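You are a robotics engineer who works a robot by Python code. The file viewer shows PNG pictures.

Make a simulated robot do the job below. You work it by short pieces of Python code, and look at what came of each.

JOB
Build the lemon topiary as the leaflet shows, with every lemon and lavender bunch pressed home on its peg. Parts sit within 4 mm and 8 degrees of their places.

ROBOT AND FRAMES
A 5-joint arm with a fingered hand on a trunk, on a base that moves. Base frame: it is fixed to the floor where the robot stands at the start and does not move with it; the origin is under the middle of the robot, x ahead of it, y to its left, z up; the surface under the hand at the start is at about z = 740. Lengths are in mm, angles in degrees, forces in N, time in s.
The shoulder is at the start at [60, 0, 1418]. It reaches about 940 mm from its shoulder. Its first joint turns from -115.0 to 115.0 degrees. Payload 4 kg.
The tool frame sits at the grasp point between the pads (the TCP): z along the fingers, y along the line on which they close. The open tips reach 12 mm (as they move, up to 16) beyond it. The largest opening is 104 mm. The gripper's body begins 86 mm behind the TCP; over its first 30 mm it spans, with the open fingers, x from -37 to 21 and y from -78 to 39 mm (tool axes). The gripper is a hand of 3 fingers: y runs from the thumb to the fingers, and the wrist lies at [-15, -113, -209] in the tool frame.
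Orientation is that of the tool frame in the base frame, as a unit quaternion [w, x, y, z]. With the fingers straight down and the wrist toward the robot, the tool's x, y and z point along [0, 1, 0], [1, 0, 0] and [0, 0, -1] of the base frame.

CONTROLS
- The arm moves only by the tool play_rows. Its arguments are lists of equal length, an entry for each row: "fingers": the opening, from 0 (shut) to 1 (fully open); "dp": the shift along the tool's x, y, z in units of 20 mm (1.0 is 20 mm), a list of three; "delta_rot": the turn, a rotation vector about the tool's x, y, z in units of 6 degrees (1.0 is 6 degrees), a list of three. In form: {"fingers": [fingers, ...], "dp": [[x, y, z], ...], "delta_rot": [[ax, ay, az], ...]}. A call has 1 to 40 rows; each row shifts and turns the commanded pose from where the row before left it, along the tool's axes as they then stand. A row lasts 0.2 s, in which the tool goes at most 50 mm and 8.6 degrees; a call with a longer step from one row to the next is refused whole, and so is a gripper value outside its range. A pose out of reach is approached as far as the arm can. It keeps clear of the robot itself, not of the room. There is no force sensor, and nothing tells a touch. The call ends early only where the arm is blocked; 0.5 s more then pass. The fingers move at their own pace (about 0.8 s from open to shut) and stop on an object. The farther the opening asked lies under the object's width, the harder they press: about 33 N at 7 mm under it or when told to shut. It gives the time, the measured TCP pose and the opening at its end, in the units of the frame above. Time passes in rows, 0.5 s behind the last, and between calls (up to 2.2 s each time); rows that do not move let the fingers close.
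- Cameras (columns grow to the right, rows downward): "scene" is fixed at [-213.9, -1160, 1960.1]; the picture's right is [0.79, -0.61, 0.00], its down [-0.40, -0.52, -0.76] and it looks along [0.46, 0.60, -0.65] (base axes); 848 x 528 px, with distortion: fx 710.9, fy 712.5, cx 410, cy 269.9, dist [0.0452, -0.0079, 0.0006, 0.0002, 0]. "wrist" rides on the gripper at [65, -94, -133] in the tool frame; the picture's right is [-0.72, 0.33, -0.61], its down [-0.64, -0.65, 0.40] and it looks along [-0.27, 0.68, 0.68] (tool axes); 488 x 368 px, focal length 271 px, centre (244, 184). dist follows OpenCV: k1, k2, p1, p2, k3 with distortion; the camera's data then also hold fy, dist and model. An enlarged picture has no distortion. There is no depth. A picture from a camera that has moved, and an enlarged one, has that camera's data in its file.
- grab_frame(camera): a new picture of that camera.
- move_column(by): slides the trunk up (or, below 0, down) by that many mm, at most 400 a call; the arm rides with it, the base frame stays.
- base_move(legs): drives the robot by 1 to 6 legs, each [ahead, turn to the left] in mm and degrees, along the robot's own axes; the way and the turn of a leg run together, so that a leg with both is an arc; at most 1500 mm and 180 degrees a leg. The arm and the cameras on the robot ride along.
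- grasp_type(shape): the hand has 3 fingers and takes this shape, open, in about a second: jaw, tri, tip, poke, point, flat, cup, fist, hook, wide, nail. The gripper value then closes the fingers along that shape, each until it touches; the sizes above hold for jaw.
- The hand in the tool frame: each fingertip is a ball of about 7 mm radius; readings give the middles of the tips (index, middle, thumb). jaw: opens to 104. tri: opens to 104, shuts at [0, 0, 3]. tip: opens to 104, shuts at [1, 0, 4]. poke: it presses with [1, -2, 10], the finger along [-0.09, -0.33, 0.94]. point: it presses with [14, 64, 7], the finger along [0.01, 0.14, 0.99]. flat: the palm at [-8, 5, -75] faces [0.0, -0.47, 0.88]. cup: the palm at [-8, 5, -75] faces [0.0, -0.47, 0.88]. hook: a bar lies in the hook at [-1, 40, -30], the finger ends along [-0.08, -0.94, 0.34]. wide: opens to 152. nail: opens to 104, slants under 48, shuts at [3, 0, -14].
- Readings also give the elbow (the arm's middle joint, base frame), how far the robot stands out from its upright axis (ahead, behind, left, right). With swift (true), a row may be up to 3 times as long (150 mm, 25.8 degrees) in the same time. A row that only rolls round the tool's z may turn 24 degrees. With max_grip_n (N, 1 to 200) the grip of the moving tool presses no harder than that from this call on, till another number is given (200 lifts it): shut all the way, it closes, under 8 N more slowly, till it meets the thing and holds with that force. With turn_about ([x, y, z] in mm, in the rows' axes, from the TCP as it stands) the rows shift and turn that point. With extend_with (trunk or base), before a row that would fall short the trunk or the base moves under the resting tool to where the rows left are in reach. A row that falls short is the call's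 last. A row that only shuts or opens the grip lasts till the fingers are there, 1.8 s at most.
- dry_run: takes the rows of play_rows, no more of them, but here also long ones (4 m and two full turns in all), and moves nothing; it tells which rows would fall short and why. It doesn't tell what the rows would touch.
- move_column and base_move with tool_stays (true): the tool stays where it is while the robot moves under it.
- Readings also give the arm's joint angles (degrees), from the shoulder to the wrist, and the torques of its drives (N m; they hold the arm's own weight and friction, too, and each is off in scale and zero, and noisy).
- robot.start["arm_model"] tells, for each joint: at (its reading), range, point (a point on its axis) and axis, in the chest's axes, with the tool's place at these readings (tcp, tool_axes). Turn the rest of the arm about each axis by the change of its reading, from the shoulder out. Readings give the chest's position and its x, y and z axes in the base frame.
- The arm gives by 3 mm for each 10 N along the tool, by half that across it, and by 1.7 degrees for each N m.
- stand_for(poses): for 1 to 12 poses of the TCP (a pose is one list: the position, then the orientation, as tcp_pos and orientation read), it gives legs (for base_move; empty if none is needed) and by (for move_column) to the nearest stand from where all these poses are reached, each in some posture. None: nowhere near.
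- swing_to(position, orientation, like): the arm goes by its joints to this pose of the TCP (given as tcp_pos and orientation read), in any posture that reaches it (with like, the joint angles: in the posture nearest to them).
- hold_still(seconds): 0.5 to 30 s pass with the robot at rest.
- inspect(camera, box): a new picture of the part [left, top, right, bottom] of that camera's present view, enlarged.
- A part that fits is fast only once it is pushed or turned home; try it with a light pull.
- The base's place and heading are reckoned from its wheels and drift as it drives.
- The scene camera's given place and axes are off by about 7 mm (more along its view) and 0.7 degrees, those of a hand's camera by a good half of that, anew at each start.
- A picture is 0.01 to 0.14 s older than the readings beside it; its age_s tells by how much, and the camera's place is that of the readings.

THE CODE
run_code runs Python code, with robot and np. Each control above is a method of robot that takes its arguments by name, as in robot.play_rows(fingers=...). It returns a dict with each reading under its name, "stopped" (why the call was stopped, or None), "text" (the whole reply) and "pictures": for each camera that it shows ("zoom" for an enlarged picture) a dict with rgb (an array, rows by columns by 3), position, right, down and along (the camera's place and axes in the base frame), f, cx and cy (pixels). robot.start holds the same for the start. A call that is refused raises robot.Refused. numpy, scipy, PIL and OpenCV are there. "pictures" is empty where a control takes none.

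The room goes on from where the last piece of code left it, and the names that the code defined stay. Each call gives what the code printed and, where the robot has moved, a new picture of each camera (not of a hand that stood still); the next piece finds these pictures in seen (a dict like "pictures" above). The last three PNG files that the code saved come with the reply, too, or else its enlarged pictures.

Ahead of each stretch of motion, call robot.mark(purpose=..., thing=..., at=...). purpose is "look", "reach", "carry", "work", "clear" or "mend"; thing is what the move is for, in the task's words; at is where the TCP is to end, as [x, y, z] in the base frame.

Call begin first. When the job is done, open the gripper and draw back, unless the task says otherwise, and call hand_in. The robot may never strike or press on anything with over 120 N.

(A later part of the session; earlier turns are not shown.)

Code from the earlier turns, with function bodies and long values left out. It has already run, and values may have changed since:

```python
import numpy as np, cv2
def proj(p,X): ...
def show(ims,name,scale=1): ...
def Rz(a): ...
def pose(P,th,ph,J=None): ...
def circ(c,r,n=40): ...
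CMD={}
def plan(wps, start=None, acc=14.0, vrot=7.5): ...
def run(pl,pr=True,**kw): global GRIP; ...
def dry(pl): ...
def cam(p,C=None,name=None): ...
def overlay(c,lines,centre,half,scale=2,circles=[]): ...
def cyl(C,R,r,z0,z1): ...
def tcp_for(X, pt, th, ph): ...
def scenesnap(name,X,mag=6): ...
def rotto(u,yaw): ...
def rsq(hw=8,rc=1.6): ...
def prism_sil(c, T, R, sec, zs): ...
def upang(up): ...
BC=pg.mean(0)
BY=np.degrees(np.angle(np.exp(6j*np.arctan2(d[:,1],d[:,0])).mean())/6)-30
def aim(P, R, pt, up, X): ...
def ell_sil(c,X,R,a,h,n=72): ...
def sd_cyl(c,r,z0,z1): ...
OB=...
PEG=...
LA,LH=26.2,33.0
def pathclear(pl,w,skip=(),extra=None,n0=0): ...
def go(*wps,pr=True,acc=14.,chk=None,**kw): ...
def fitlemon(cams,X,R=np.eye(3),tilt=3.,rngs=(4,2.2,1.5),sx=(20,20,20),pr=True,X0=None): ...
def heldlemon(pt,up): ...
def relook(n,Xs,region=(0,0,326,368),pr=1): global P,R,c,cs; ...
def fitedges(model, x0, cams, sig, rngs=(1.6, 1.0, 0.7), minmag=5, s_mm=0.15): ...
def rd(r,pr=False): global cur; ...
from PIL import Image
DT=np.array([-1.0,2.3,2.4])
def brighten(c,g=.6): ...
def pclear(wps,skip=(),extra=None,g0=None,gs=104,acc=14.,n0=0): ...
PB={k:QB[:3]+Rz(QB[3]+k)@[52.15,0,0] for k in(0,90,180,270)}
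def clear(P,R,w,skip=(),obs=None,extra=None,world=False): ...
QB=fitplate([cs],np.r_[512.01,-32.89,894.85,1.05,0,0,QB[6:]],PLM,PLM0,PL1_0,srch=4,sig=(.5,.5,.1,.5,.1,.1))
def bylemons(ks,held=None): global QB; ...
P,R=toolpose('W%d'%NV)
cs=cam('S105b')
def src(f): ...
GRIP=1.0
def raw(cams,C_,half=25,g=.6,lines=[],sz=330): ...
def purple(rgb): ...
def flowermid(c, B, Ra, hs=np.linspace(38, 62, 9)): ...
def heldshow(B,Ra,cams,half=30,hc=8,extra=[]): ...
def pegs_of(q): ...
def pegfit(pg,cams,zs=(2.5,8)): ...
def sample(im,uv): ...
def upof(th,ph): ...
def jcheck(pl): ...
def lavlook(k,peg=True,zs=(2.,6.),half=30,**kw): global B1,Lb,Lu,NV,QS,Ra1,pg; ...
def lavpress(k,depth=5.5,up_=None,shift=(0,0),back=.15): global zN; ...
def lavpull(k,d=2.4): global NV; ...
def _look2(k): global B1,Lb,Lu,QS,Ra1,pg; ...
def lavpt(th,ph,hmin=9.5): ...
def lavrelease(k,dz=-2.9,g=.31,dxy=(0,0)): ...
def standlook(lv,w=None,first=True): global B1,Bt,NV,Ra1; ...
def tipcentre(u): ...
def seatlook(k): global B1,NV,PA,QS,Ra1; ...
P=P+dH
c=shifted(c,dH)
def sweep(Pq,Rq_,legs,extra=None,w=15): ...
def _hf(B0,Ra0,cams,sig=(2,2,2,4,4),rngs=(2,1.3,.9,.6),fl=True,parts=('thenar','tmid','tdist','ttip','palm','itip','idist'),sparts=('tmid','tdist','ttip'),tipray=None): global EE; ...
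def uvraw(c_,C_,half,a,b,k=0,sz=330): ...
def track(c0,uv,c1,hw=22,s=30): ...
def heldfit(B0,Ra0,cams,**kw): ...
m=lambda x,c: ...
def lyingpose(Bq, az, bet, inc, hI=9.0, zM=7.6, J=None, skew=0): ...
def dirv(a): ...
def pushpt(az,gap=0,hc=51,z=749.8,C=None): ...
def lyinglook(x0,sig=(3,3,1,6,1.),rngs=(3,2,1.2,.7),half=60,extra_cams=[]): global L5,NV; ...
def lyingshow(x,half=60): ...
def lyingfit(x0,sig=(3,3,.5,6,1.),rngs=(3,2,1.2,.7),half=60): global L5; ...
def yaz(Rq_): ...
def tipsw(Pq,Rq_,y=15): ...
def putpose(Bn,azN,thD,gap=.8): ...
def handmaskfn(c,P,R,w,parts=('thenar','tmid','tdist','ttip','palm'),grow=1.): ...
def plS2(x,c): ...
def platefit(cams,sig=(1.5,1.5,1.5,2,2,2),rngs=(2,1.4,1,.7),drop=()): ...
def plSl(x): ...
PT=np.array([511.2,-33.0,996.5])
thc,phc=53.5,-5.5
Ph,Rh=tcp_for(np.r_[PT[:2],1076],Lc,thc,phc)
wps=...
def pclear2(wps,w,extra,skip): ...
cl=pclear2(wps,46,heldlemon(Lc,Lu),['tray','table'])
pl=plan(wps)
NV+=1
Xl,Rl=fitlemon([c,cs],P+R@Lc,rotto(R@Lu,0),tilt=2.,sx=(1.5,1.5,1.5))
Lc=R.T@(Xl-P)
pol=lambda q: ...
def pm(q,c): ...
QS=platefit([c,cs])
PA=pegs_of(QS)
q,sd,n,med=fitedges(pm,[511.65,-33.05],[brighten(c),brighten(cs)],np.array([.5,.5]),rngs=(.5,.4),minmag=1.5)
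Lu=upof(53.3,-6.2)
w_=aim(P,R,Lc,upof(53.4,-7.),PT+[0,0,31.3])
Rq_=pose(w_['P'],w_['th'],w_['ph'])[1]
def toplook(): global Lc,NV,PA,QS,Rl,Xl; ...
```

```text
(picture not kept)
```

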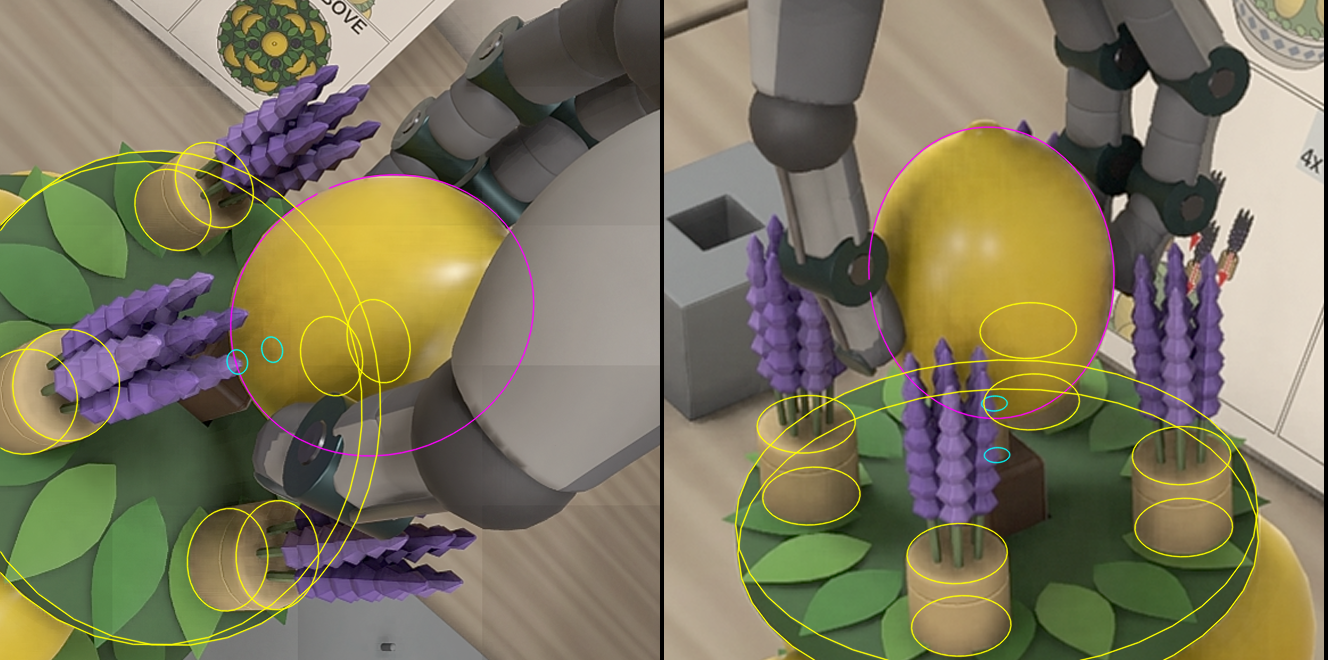

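```python
tq0=np.array(cur['joint torques']);Lu=upof(53.4,-5.8)
w_=aim(P,R,Lc,upof(53.4,-6.2),PT+[0,0.15,31.3]);zN=w_['P'][2];h=CMD['P'][2]-zN;end=(P[2]-CMD['P'][2])+.15;depth=5.5;print(w_,h)
robot.mark(purpose='work',thing='lemon',at=w_['P'].tolist())
pl=plan([dict(w_,P=w_['P']+[0,0,h-.7],v=2.5,b=.3),dict(P=w_['P']+[0,0,9],v=3.5,b=1),dict(P=w_['P']+[0,0,end-depth],v=5)],acc=8)
pl+=[pl[-1]]+[pose(w_['P']+[0,0,z],w_['th'],w_['ph'])+(0,w_['th'],w_['ph']) for z in(end-depth/2,end-.9,end)]
assert dry(pl).startswith('every');run(pl);print('dtq',(np.array(cur['joint torques'])-tq0)[[0,1,3,5]]);toplook()
```

```text
{'P': array([ 509.29,  -25.97, 1029.97]), 'th': np.float64(53.50487056860523), 'ph': np.float64(-6.236251808978904)} 17.41097113548517
t 482.7 rows 12 P [ 510.1   -24.82 1030.65] err [0.81 1.15 0.79] ang [-2.63 53.35 -6.38] aerr [ 0.2  -0.15 -0.14] grip 43.8 tq [-1.64, -11.2, -7.9, -0.62, 0.1] 
dtq [-0.25  0.16  0.25  0.15]
W154 20 marks; view [-0.35 -0.54  0.42 -0.05 -0.04 -0.15] hand-cmd [ 0.58 -0.29  0.91]
lemon [ 512.36  -32.77 1028.53] lean [1.39 1.56] bottom [511.58 -33.64 996.55] sd [0.09 0.06 0.08 0.88 0.47] [26, 42] res 0.13
plate [511.87 -33.06 981.26  -0.02  -0.12   0.09] [0.03 0.03 0.04 0.04 0.06 0.06] [167, 203] 0.18
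centre-peg [ 0.57  0.38 32.03] in tool [-1.84  1.54  2.36] [52.  -3.8] grip 43.8
at 483 s; pictures: scene, wrist, t.png, a.png
```

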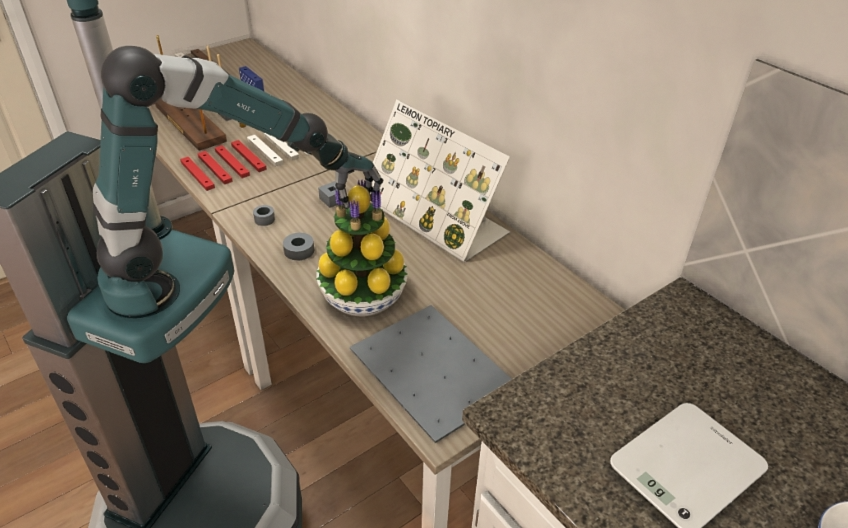

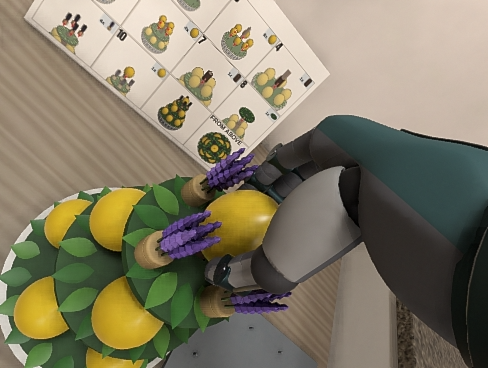

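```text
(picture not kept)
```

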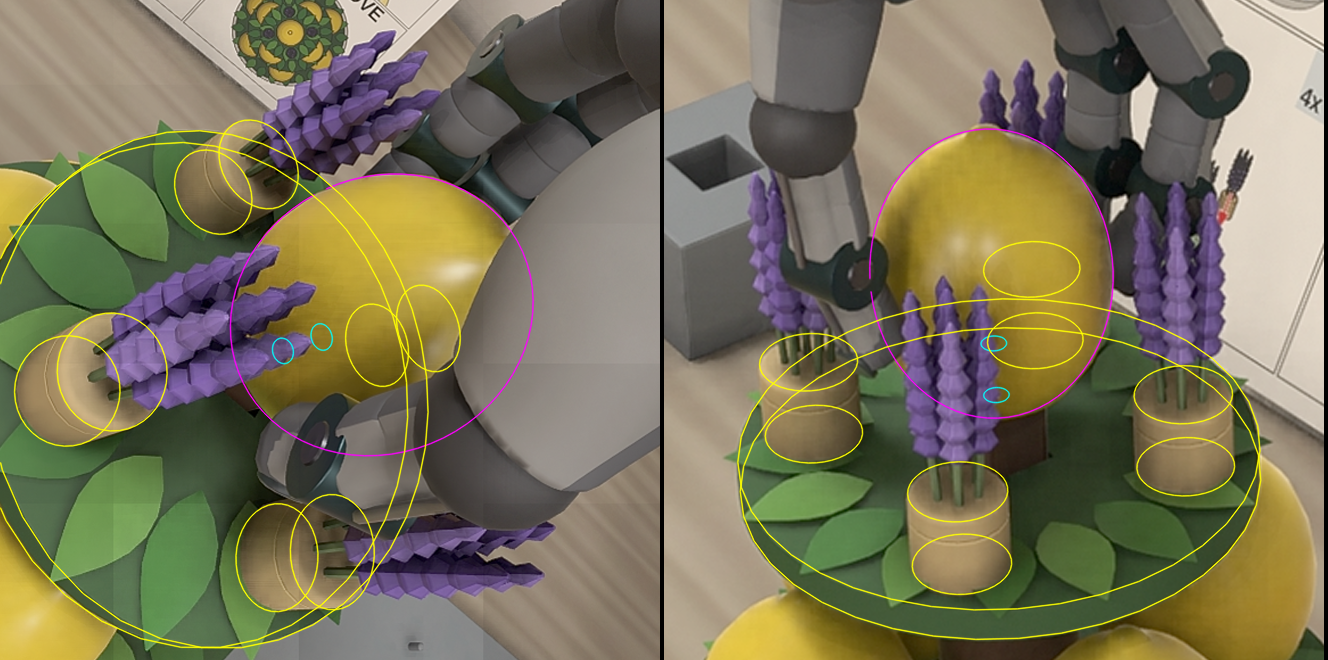

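```python
def polel(q,yaw=-2,z=996.5): return [np.r_[q[:2],z]+np.c_[np.vstack([rsq(8.1,1.2),rsq(8.1,1.2)[:1]]),np.zeros(len(rsq(8.1,1.2))+1)]@Rz(yaw).T]
Cc=PT+[4,-6,-5]
show(raw([cam('S153'),cam('S154')],Cc,16,g=.5)+[],'a.png');show(raw([cam('S153'),cam('S154')],Cc,16,g=.5,lines=polel(PT)),'b.png')
```

```text
at 483 s; pictures: a.png, b.png
```

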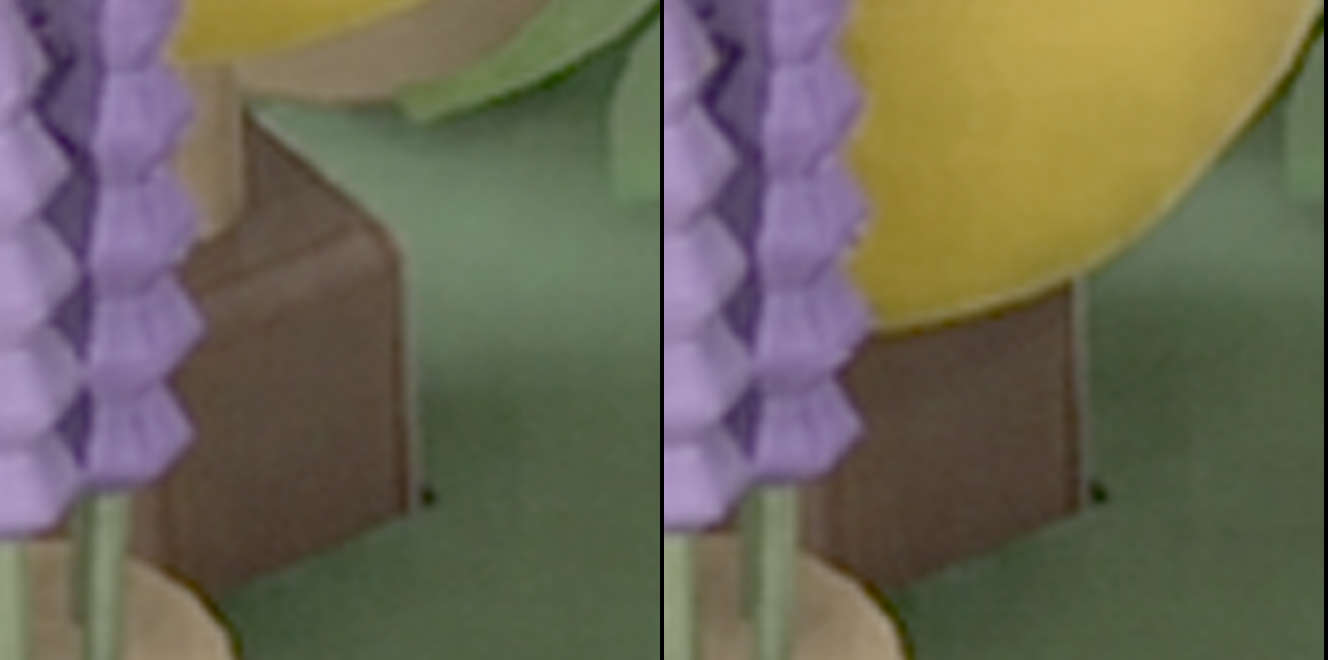

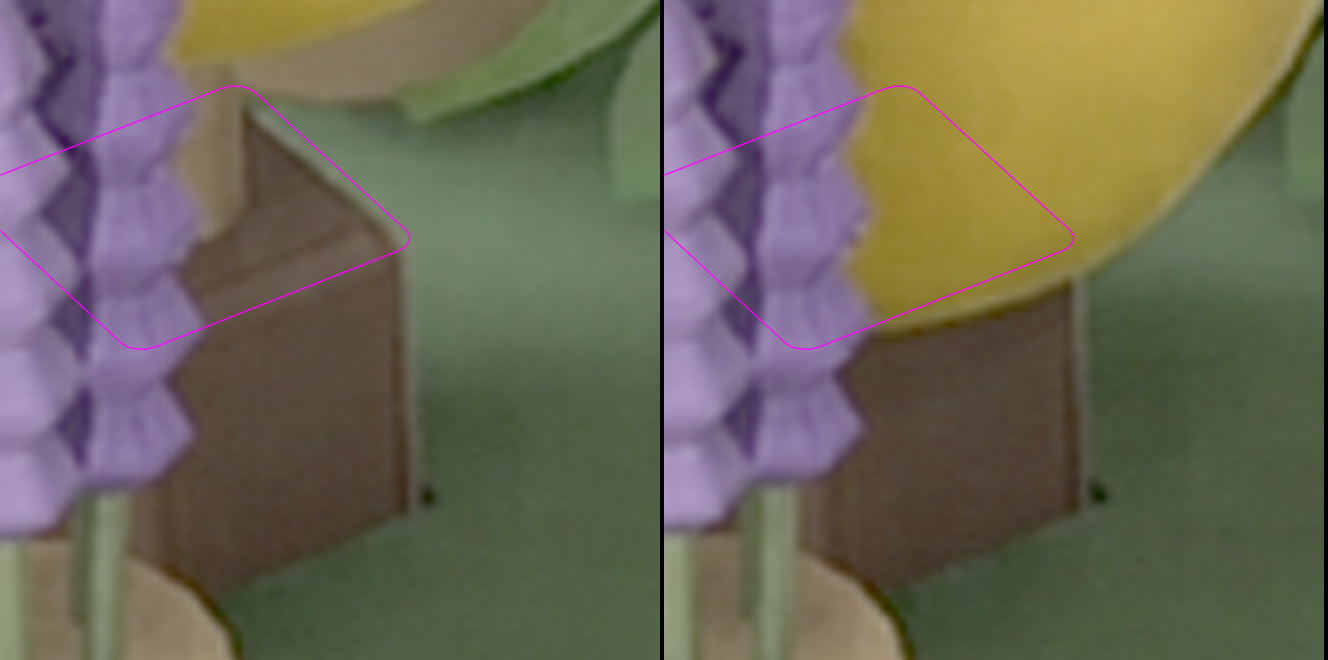

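```python
X0_=Xl.copy();d=3.2;robot.mark(purpose='work',thing='lemon',at=(CMD['P']+[0,0,d]).tolist())
run([pose(CMD['P']+[0,0,d*f_],CMD['th'],CMD['ph'])+(GRIP,CMD['th'],CMD['ph']) for f_ in(.33,.67,1)]);toplook();print('lemon moved',Xl-X0_)
show(raw([cam('S153'),cam('S154'),cs],Cc,16,g=.5,sz=240),'b.png')
```

```text
t 483.5 rows 3 P [ 508.47  -25.89 1031.2 ] err [-0.82  0.08 -1.86] ang [-2.73 53.42 -6.32] aerr [ 0.1  -0.08 -0.08] grip 43.9 tq [-1.33, -12.63, -8.76, -0.78, 0.09] 
W155 20 marks; view [ 0.08 -0.23  0.95 -0.03 -0.11 -0.04] hand-cmd [ 0.63  0.44 -0.18]
lemon [ 512.63  -31.83 1030.62] lean [0.55 1.51] bottom [512.32 -32.67 998.63] sd [0.09 0.06 0.08 0.76 0.43] [27, 42] res 0.09
plate [512.08 -32.56 981.22   0.03   0.08   0.28] [0.03 0.04 0.04 0.04 0.06 0.07] [169, 206] 0.17
centre-peg [ 0.84  1.31 34.12] in tool [-1.59  1.69  2.36] [52.8 -3.8] grip 43.9
lemon moved [0.27 0.94 2.09]
at 484 s; pictures: scene, wrist, t.png, a.png, b.png
```

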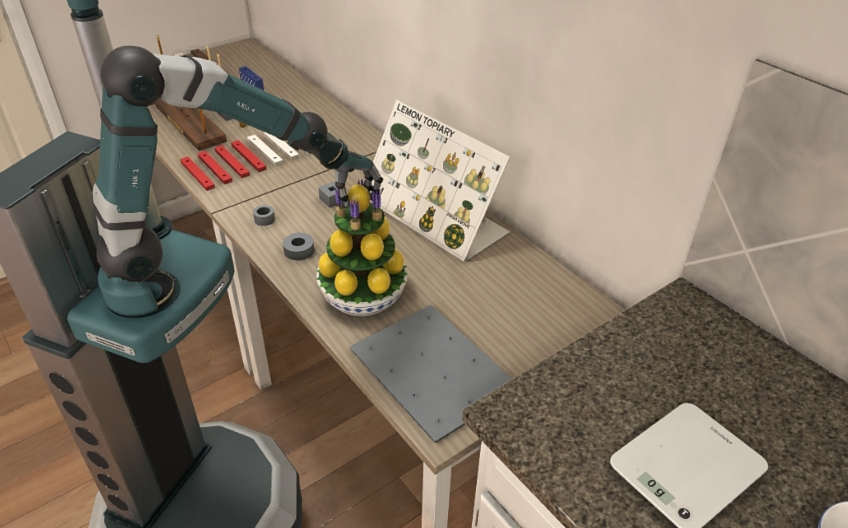

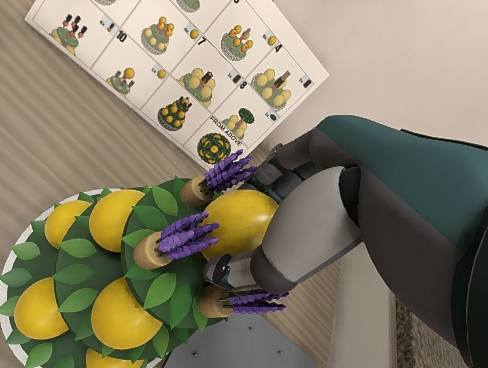

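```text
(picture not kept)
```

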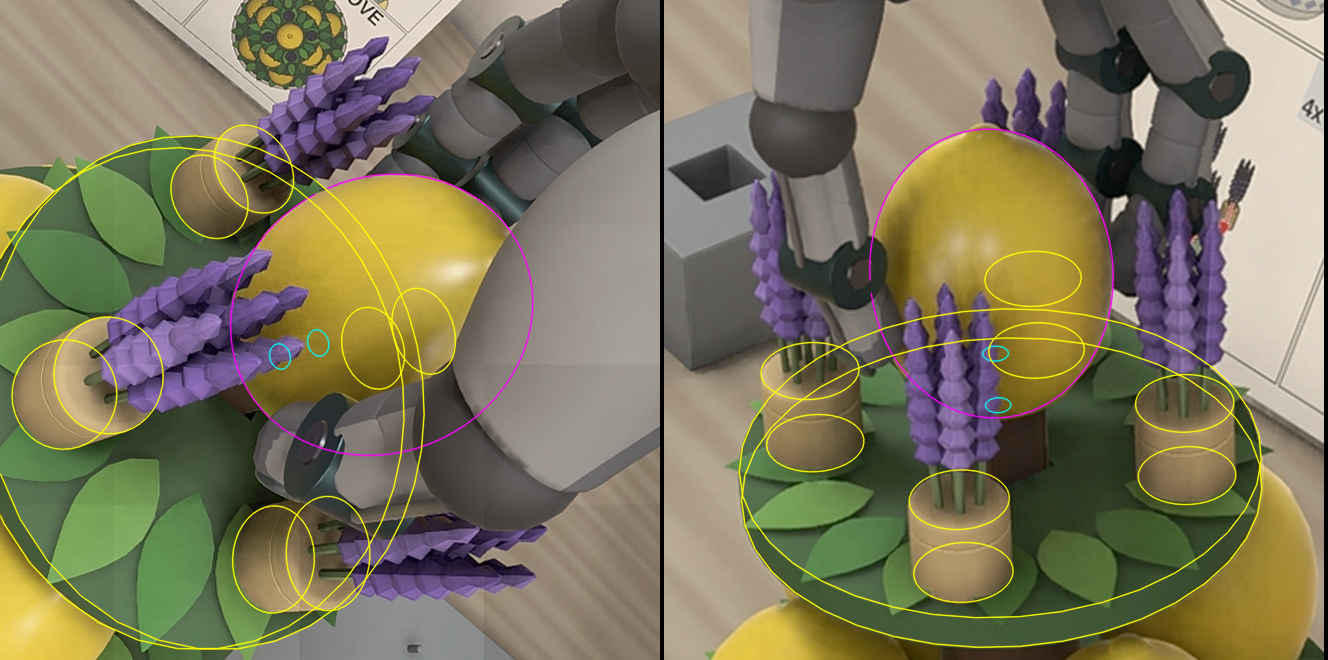

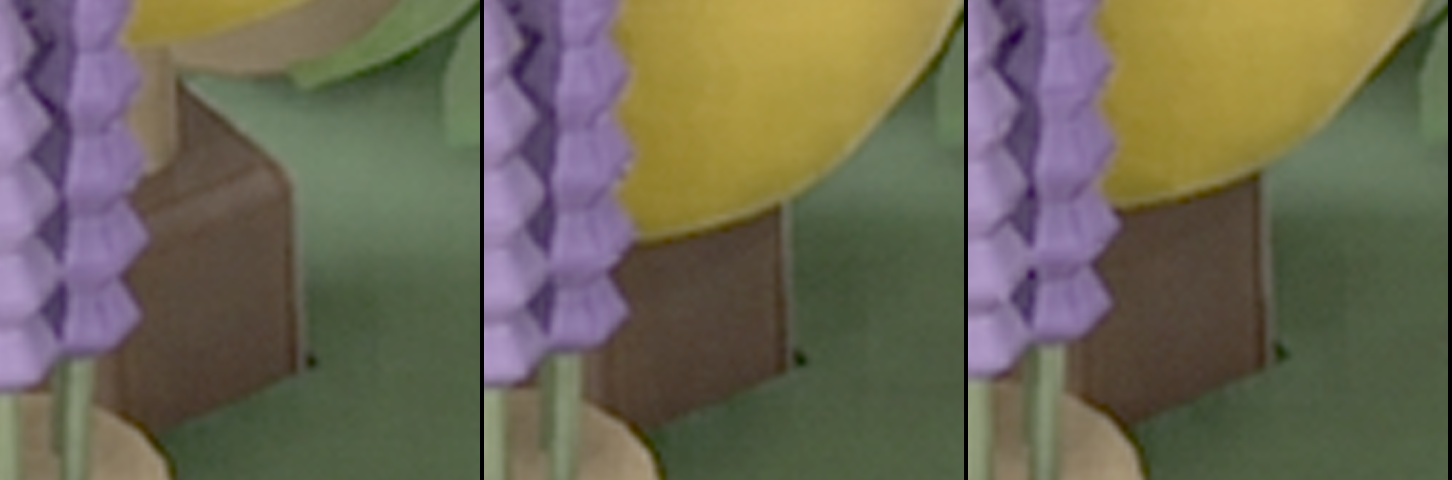

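```python
d=2.2;robot.mark(purpose='work',thing='lemon',at=(CMD['P']+[-.3,-.3,d]).tolist())
run([pose(CMD['P']+np.array([-.4,-.4,d])*f_,CMD['th'],CMD['ph'])+(GRIP,CMD['th'],CMD['ph']) for f_ in(.5,1)]);toplook();print('lemon moved',Xl-X0_)
show(raw([cam('S153'),cam('S154'),cs],Cc,16,g=.5,sz=240),'b.png')
```

```text
t 484.2 rows 2 P [ 508.6   -25.72 1035.26] err [-0.29  0.65  0.  ] ang [-2.8  53.25 -6.58] aerr [ 0.08 -0.25 -0.34] grip 43.9 tq [-0.72, -12.28, -8.27, -0.69, 0.06] 
W156 20 marks; view [ 0.09 -0.61  0.65  0.03 -0.07 -0.09] hand-cmd [0.23 0.06 0.55]
lemon [ 511.94  -32.64 1033.52] lean [0.79 1.51] bottom [ 511.5   -33.48 1001.54] sd [0.08 0.06 0.09 0.8  0.47] [29, 41] res 0.10
plate [511.69 -33.25 981.11   0.    -0.07   0.05] [0.03 0.03 0.04 0.04 0.06 0.07] [171, 207] 0.16
centre-peg [ 0.15  0.5  37.02] in tool [-1.59  1.76  2.39] [52.5 -3.9] grip 43.9
lemon moved [-0.42  0.13  4.99]
at 484 s; pictures: scene, wrist, t.png, a.png, b.png
```

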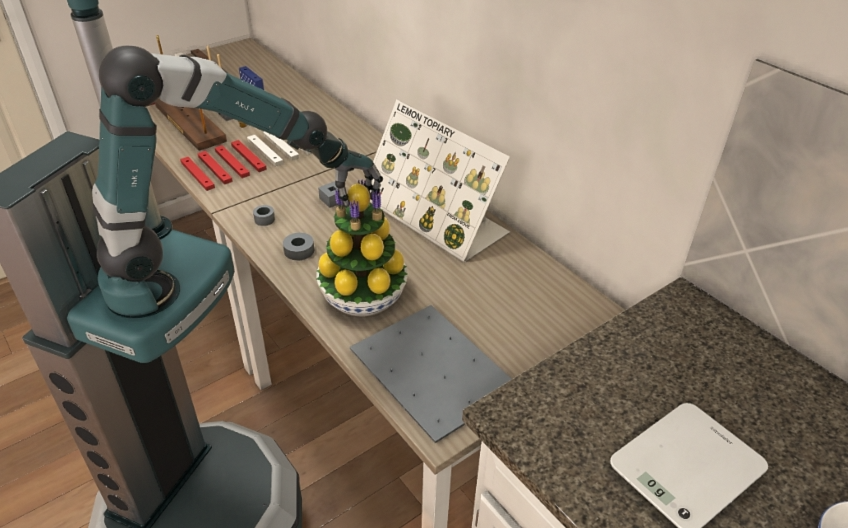

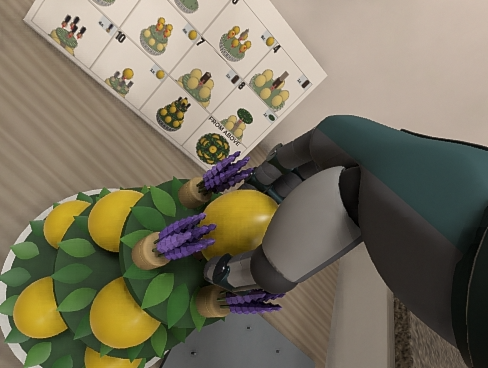

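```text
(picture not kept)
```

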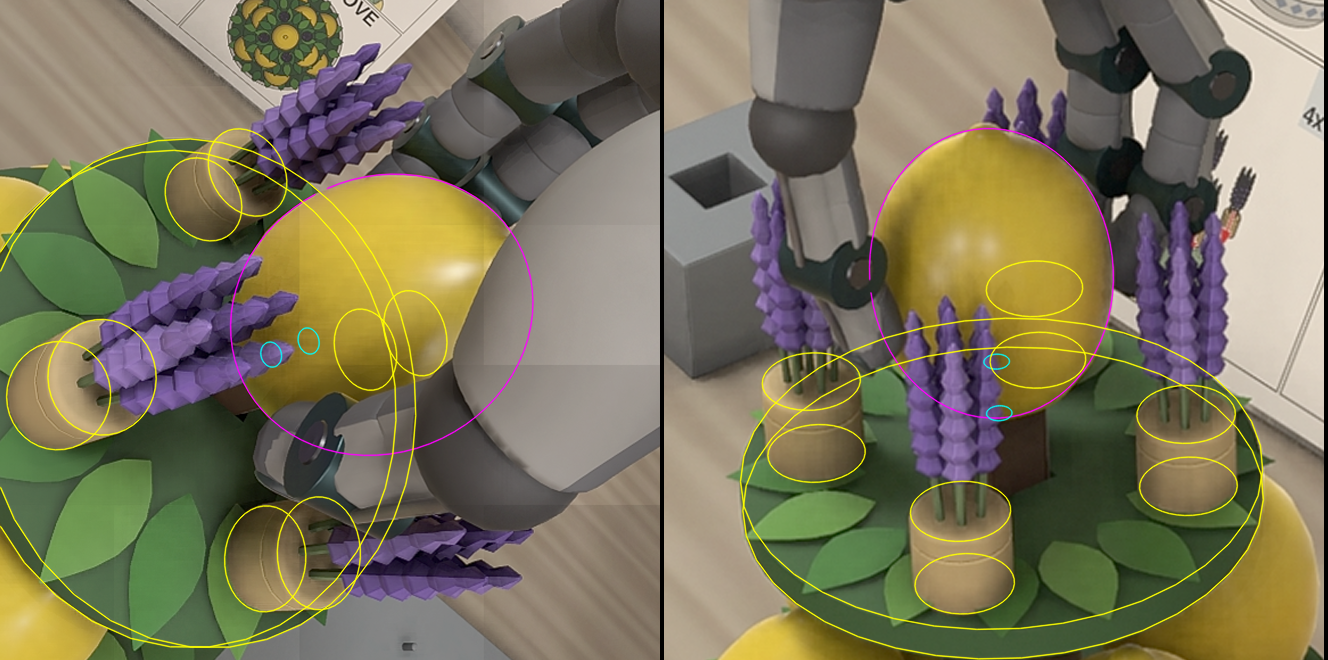

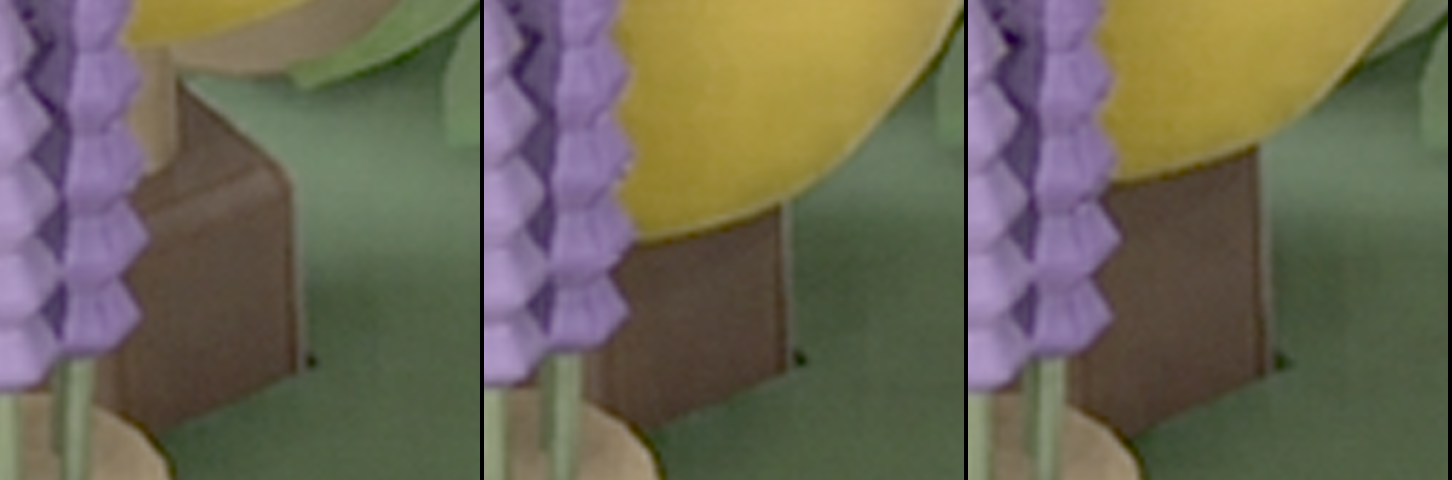

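```python
dxy=np.array([511.2,-33.1])-Xl[:2];dz=1027.7-Xl[2];Pn=CMD['P']+[dxy[0],dxy[1],dz];t,f=CMD['th'],CMD['ph'];print(dxy,dz)
robot.mark(purpose='work',thing='lemon',at=Pn.tolist())
run([pose(Pn+[0,0,z],t,f)+(0,t,f) for z in(3.5,1,-1.2,-2.4,-2.4,-1.0)]);toplook()
```

```text
[-0.74 -0.46] -5.823592607866658
t 485.7 rows 6 P [ 509.85  -26.5  1029.51] err [1.7  0.33 1.08] ang [-2.85 53.28 -6.43] aerr [ 0.1  -0.23 -0.19] grip 44.3 tq [-0.95, -9.68, -6.95, -0.36, 0.04] 
W157 20 marks; view [-0.97 -0.19  1.21 -0.04 -0.08 -0.03] hand-cmd [ 1.39 -0.05  1.86]
lemon [ 511.75  -33.28 1028.5 ] lean [0.31 1.48] bottom [511.58 -34.1  996.51] sd [0.09 0.07 0.09 0.8  0.46] [28, 44] res 0.14
plate [511.66 -33.37 981.16  -0.09  -0.19  -0.07] [0.03 0.03 0.04 0.04 0.06 0.07] [168, 204] 0.19
centre-peg [-0.03 -0.14 32.  ] in tool [-1.59  1.25  1.9 ] [52.9 -4. ] grip 44.3
at 486 s; pictures: scene, wrist, t.png, a.png
```

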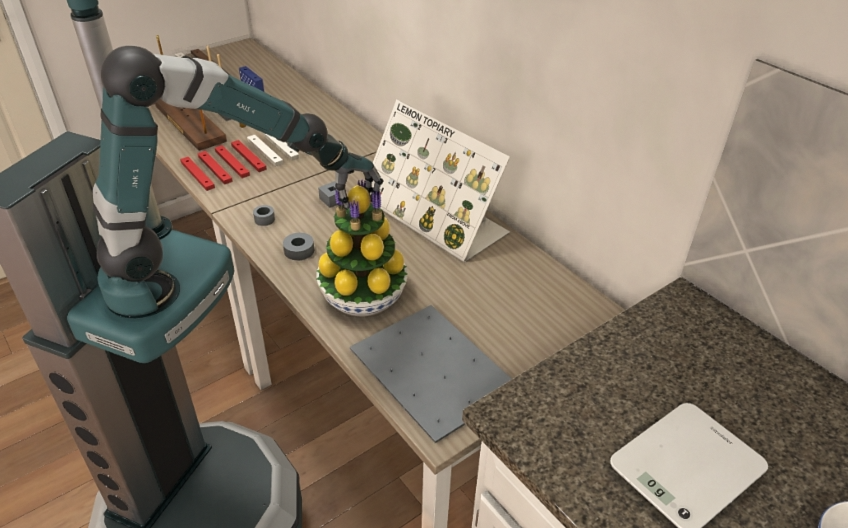

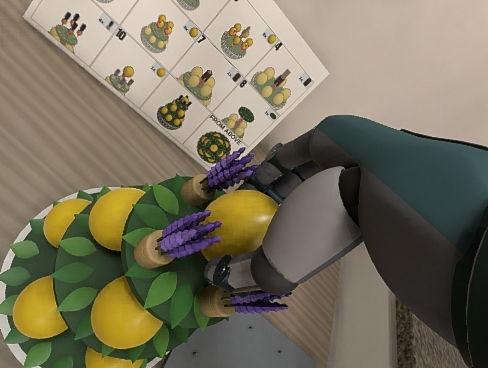

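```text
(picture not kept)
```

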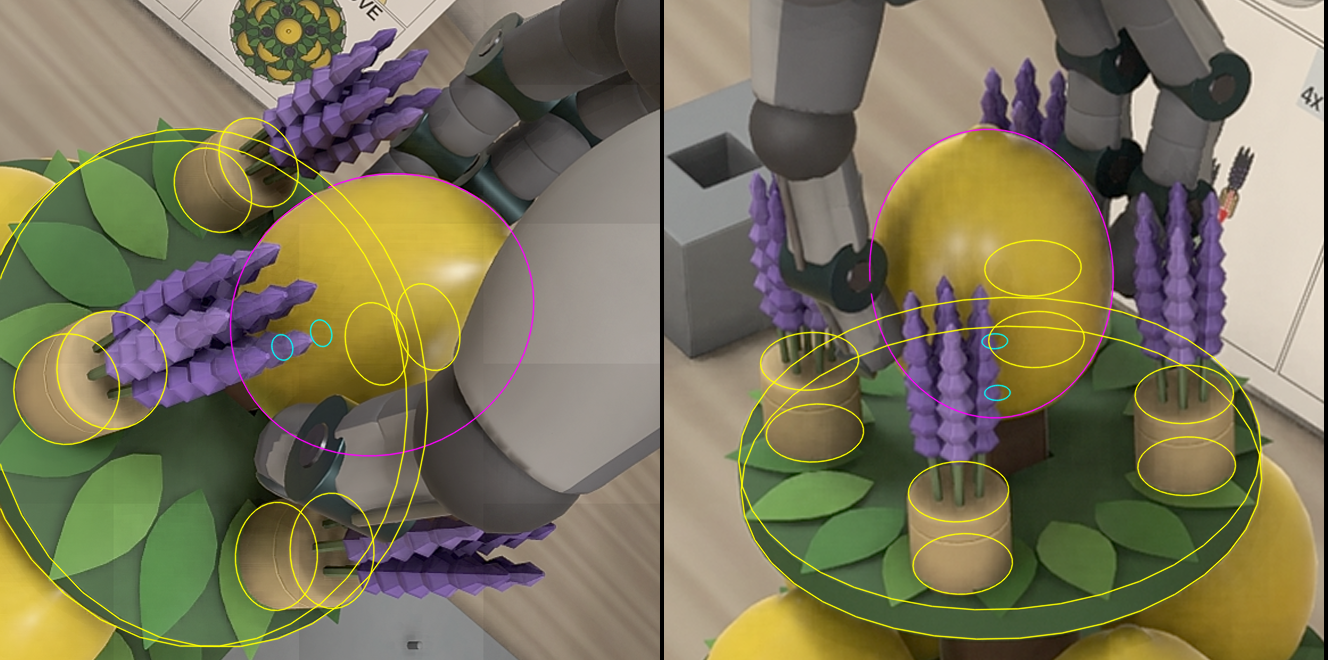

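```python
OB['toplemon']=(lambda X:(lambda p:(np.linalg.norm((p-X)/[26.3,26.3,33.5],axis=1)-1)*26.3))(Xl.copy())
PA=pegs_of(QS)
for k in PA: OB['A%d'%k]=sd_cyl(PA[k][:2].copy(),10.5,981,1053)
Pe=np.array([425,15,1125.]);t,f=CMD['th'],CMD['ph'];Pn=CMD['P']+[.4,.4,1.5]
robot.mark(purpose='clear',thing='lemon',at=Pe.tolist())
run([pose((CMD['P']+Pn)/2,t,f)+(.57,t,f),pose(Pn,t,f)+(.57,t,f)]);print(cur['fingertips'])
wps=[dict(d=[0,0,40],b=6,v=14),dict(d=[-2,1,32],b=24,v=24,g=.7),dict(P=Pe,th=52,ph=-4,g=1.0,v=32)]
cl=pclear(wps,skip=['tray','pole','polepeg']);print(cl);assert cl[0][0]>1.5
go(*wps)
NV+=1;relook(NV,np.array([511,-33,1010.]),region=(0,0,488,368));Image.fromarray(c['rgb']).resize((1098,828)).save('b.png')
z=robot.inspect(camera='scene',box=[262,170,472,325])['pictures']['zoom'];Image.fromarray(z['rgb']).save('a.png')
```

```text
t 486.9 rows 2 P [ 509.42  -27.07 1029.08] err [ 0.87 -0.64 -0.85] ang [-2.9  53.39 -6.51] aerr [ 0.   -0.12 -0.27] grip 58.3 tq [-1.01, -11.42, -7.96, -0.68, 0.06] 
[[6.1, 36.7, 3.8], [-11.3, 36.6, 4.2], [-0.1, -37.6, 3.4]]
[(3.2, 'toplemon', 'ttip', 0, 41), (4.5, 'A315', 'mtip', 0, 41), (5.6, 'A45', 'itip', 0, 41), (10.8, 'A135', 'tmid', 0, 41), (12.2, 'A225', 'ttip', 0, 41)]
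t 489.2 rows 9 P [ 424.46   13.19 1125.2 ] err [-0.54 -1.81  0.2 ] ang [ 1.75 52.04 -4.03] aerr [-0.29  0.04 -0.03] grip 104.1 tq [-1.62, -6.09, -8.71, -0.79, 0.09] 
W158 35 marks; view [ 0.08 -0.17  0.75  0.02 -0.08 -0.01] hand-cmd [ 0.38 -1.79  1.62]
at 489 s; pictures: scene, wrist, t.png, b.png, a.png
```

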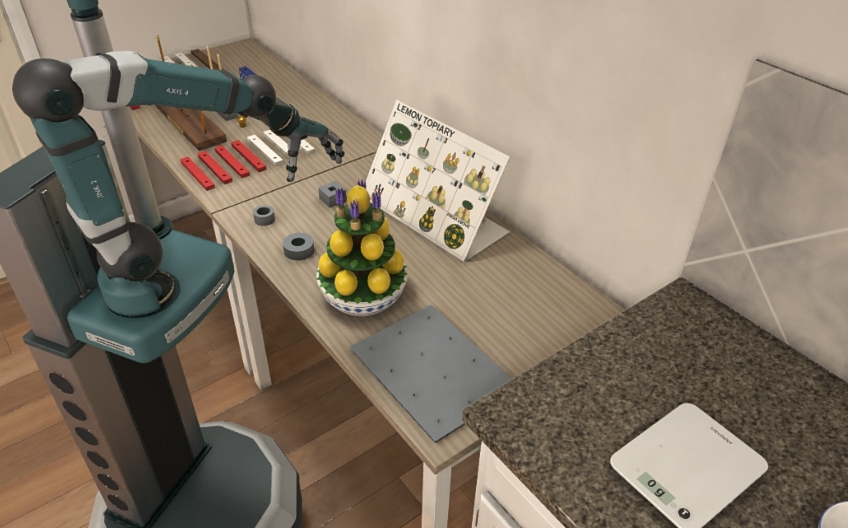

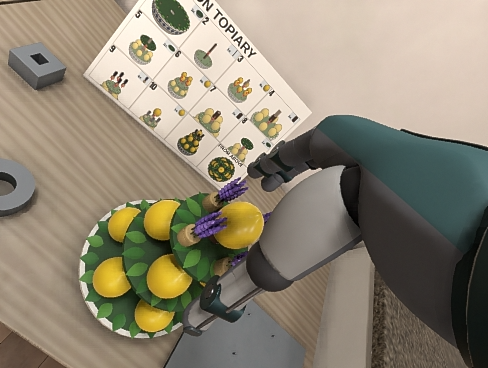

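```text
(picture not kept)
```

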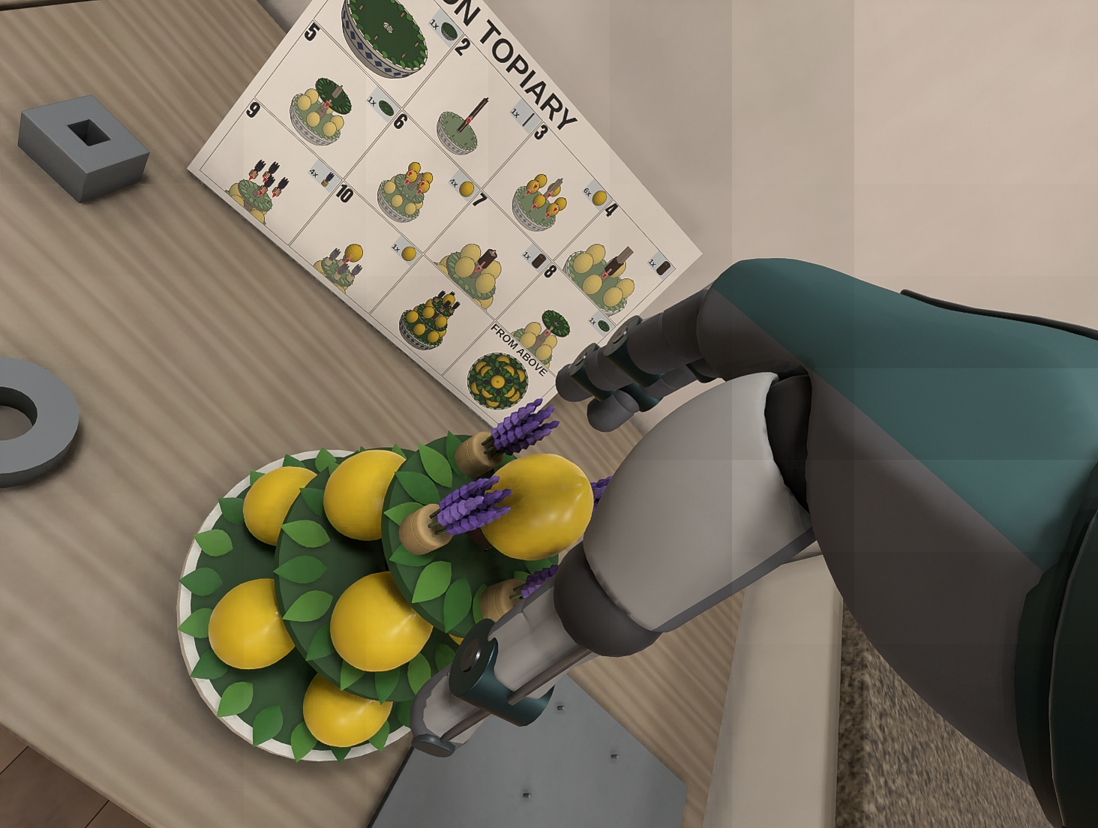

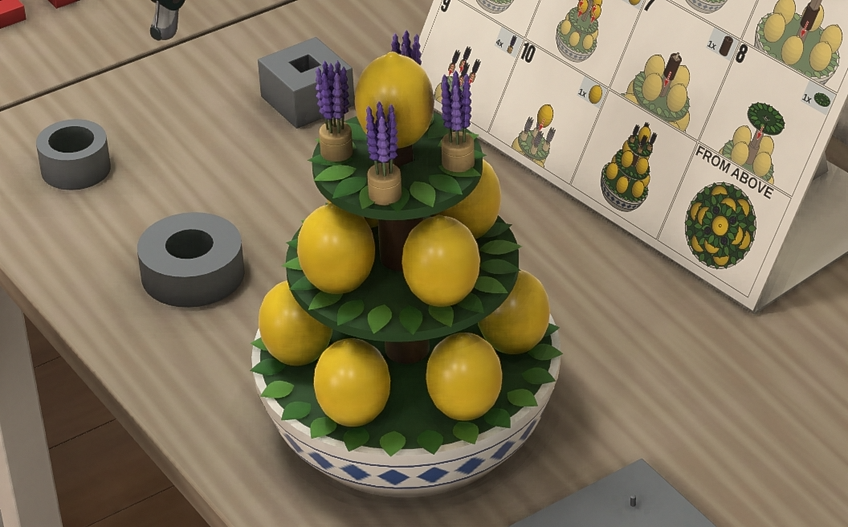

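```python
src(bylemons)
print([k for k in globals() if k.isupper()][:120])
Xt,Rt=fitlemon([c,cs],np.array([511.5,-33.2,1028.3]),tilt=2.,sx=(2,2,2),rngs=(2.5,1.8,1.3))
QS=platefit([c,cs])
```

```text
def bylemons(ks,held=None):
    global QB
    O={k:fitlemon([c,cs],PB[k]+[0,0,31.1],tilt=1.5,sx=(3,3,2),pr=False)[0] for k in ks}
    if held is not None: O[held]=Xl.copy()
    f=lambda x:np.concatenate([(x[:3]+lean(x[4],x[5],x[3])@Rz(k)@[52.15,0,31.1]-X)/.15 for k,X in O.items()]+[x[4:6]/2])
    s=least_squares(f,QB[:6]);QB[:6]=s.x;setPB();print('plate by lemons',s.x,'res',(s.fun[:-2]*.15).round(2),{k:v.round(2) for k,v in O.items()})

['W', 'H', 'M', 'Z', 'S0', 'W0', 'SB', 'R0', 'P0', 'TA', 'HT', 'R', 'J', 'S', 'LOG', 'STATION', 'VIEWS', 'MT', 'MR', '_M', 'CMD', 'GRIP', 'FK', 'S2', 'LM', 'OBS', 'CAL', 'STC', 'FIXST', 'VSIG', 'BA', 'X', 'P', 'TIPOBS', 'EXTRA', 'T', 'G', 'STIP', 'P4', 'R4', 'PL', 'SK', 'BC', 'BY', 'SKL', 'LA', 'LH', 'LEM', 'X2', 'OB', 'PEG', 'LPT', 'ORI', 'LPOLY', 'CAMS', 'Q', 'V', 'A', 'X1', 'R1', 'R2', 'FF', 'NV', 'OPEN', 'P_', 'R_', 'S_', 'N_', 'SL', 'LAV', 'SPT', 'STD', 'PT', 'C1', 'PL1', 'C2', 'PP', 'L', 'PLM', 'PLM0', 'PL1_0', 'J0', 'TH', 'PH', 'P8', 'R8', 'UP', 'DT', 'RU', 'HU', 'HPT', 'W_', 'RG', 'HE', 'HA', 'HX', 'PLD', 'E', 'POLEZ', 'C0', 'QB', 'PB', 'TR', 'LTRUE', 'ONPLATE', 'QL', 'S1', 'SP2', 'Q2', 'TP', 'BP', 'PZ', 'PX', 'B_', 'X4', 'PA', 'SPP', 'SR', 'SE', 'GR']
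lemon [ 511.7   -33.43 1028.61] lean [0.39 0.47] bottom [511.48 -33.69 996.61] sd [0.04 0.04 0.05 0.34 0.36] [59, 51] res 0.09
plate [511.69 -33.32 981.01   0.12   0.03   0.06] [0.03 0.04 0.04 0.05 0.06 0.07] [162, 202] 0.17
at 489 s; pictures: none, as the robot has not moved
```

```python
print(BC,BY,PEG,PB,QB)
cW=c;scenesnap('SF1',np.array([511,-33,915.]),mag=5);cM=cam('SF1');scenesnap('SF2',np.array([511,-33,825.]),mag=5);cL=cam('SF2')
ctr=np.array([511.1,-33.2,0]);ims=[];L1=[];L2=[]
for k in(0,90,180,270):
    ideal=ctr+Rz(k-2)@[52.15,0,0]+[0,0,894.85+31.1];cams={0:[cM],90:[cW,cam('W148')],180:[cW,cM],270:[cM,cam('W132')]}[k]
    X_,R_=fitlemon(cams,ideal,tilt=1.5,sx=(2.5,2.5,1.),pr=False);print('plate lemon',k,(X_-ideal).round(1),np.degrees(R_[:2,2]).round(1));L1.append((X_,R_))
for k in sorted(PEG):
    ideal=np.array(PEG[k])+[0,0,31.2];cams=[q for q,ok in((cW,k in(88,148,208)),(cL,k in(148,208,268,328)),(cam('W143'),k in(88,)),(cam('W149'),k in(268,328))) if ok]
    if cams: X_,R_=fitlemon(cams,ideal,tilt=1.5,sx=(2,2,1.),pr=False);print('bowl lemon',k,(X_-ideal).round(1),np.degrees(R_[:2,2]).round(1));L2.append((X_,R_))
KW=dict(parts=('thenar','tmid','tdist','ttip','palm'),sparts=());TIP0=None
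for k in(45,135,225,315):
    ideal=ctr+Rz(k-2)@[42.1,0,0]+[0,0,981.1];print('bunch',k,'place error',(pegs_of(QS)[k]-ideal).round(1))
show([overlay(brighten(cW,.8),[ell_sil(cW,X_,R_,LA+.3,LH+.3)[0] for X_,R_ in L1+L2+[(Xt,Rt)]]+[(l,(255,255,0)) for l in plSl(QS)],np.array([511,-33,900.]),330,1.1),overlay(brighten(cM,.8),[ell_sil(cM,X_,R_,LA+.3,LH+.3)[0] for X_,R_ in L1+L2+[(Xt,Rt)]]+[(l,(255,255,0)) for l in plSl(QS)],np.array([511,-33,915.]),262,1.38)],'a.png')
```

```text
[510.86 -32.99 815.39] -1.977454697706662 {28: array([580.2 ,   3.52, 808.7 ]), 88: array([513.89,  44.87, 808.7 ]), 148: array([444.87,   8.09, 808.7 ]), 208: array([442.08, -69.96, 808.7 ]), 268: array([ 508.46, -111.31,  808.7 ]), 328: array([577.46, -74.56, 808.7 ])} {0: array([562.39, -35.95, 894.95]), 90: array([511.34,  17.28, 895.12]), 180: array([458.11, -33.76, 895.36]), 270: array([509.16, -86.99, 895.2 ])} [510.25 -34.85 895.16  -1.2    0.22   0.04  81.95   8.1    8.84]
plate lemon 0 [ 0.3 -0.3  0. ] [0.4 0.7]
plate lemon 90 [ 1.  -0.3 -0.2] [ 2.2 -0.4]
plate lemon 180 [ 0.5 -0.1  0.2] [0.5 0.1]
plate lemon 270 [-0.9 -2.   2. ] [0.5 0.4]
bowl lemon 88 [-0.  -0.1  0.4] [ 1.5 -1.2]
bowl lemon 148 [-0.1  0.   0.2] [1.7 0.3]
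bowl lemon 208 [-0.1 -0.   0.3] [0.5 1. ]
bowl lemon 268 [-0.1  0.   0.2] [1.  0.9]
bowl lemon 328 [-0.2  0.1 -0.1] [0.2 0.4]
bunch 45 place error [-0.5  1.  -0.1]
bunch 135 place error [-0.5 -1.2 -0.1]
bunch 225 place error [ 1.7 -1.2 -0. ]
bunch 315 place error [ 1.7  1.  -0.1]
at 489 s; pictures: a.png
```

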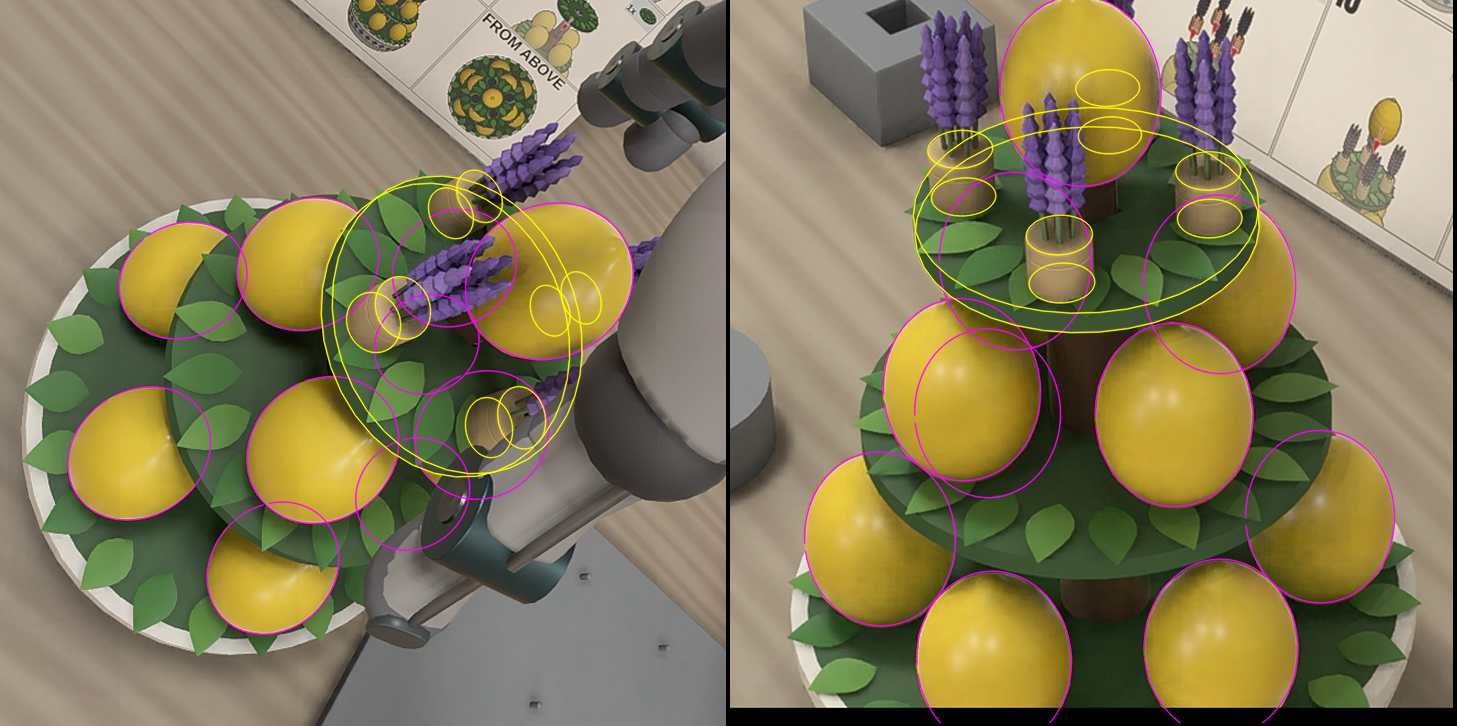

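```python
ideal=ctr+Rz(268)@[52.15,0,0]+[0,0,894.85+31.1]
X_,R_=fitlemon([cM],ideal,tilt=1.5,sx=(2.5,2.5,.05),pr=False);print('scene only, seated height',(X_-ideal).round(1))
for nm in('W127','W128','W132','W143','W148','W149'):
    c_=cam(nm);uv=proj(c_,ideal)
    if 0<uv[0]<1464 and 0<uv[1]<1104:
        X_,R_=fitlemon([cM,c_],ideal,tilt=1.5,sx=(2.5,2.5,2.5),rngs=(2,1.5,1.2),pr=False);print(nm,(X_-ideal).round(1))
ideal28=np.array(PEG[28])+[0,0,31.2]
for nm in('W143','W145','W148'):
    X_,R_=fitlemon([cam(nm)],ideal28,tilt=1.5,sx=(1,1,1),rngs=(2,1.5,1.2),pr=False);print('bowl 28',nm,(X_-ideal28).round(1))
c=cW
for k in(45,135,225,315):
    if k==45: cams=[cW]
    elif k==315: cams=[cs]
    else: cams=[cW,cs]
    g_=pegs_of(QS)[k];B_,Ra_=heldfit(g_,np.eye(3),cams,sig=(.5,.5,1,2,2),rngs=(1,.7),fl=k!=225);print(k,(B_-g_).round(1))
def pe(yaw,q): return [[np.r_[q,z]+Rz(yaw)@[x_,y_,0] for z in(981,995)] for x_,y_ in((-8.1,-6.9),(-6.9,-8.1),(6.9,-8.1),(8.1,-6.9))]
show(sum([raw([cs],PT+[2,-4,-8],13,g=.45,lines=pe(y_,[511.6,-33.3]),sz=220) for y_ in(-8,-2,4)],[]),'a.png')
```

```text
scene only, seated height [0.4 0.  0. ]
W127 [ 0.4  0.3 -0.4]
W128 [-1.  -2.1  2.1]
W132 [-1.  -2.1  2.1]
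W143 [ 0.3 -0.1  0.1]
W148 [ 0.4 -0.   0. ]
bowl 28 W143 [0. 0. 0.]
bowl 28 W145 [0. 0. 0.]
bowl 28 W148 [0. 0. 0.]
held [540.4   -3.38 981.39] axis [-0.11  0.87] sd [0.83 0.33 0.83 0.6  0.97] [37] 0 med 0.06
45 [-1.   0.1  0.4]
held [481.75  -3.68 981.05] axis [0.39 0.52] sd [0.07 0.07 0.08 0.41 0.28] [46, 51] 9 med 0.09
135 [-0.1 -0.1  0.1]
held [482.05 -62.87 980.82] axis [ 0.52 -0.1 ] sd [0.12 0.1  0.09 0.46 0.49] [29, 59] 0 med 0.13
225 [ 0.1  0.3 -0.2]
held [541.38 -62.92 981.25] axis [-0.22 -0.48] sd [0.29 0.43 0.42 0.55 0.4 ] [56] 9 med 0.12
315 [-0.2  0.1  0.2]
at 489 s; pictures: a.png
```

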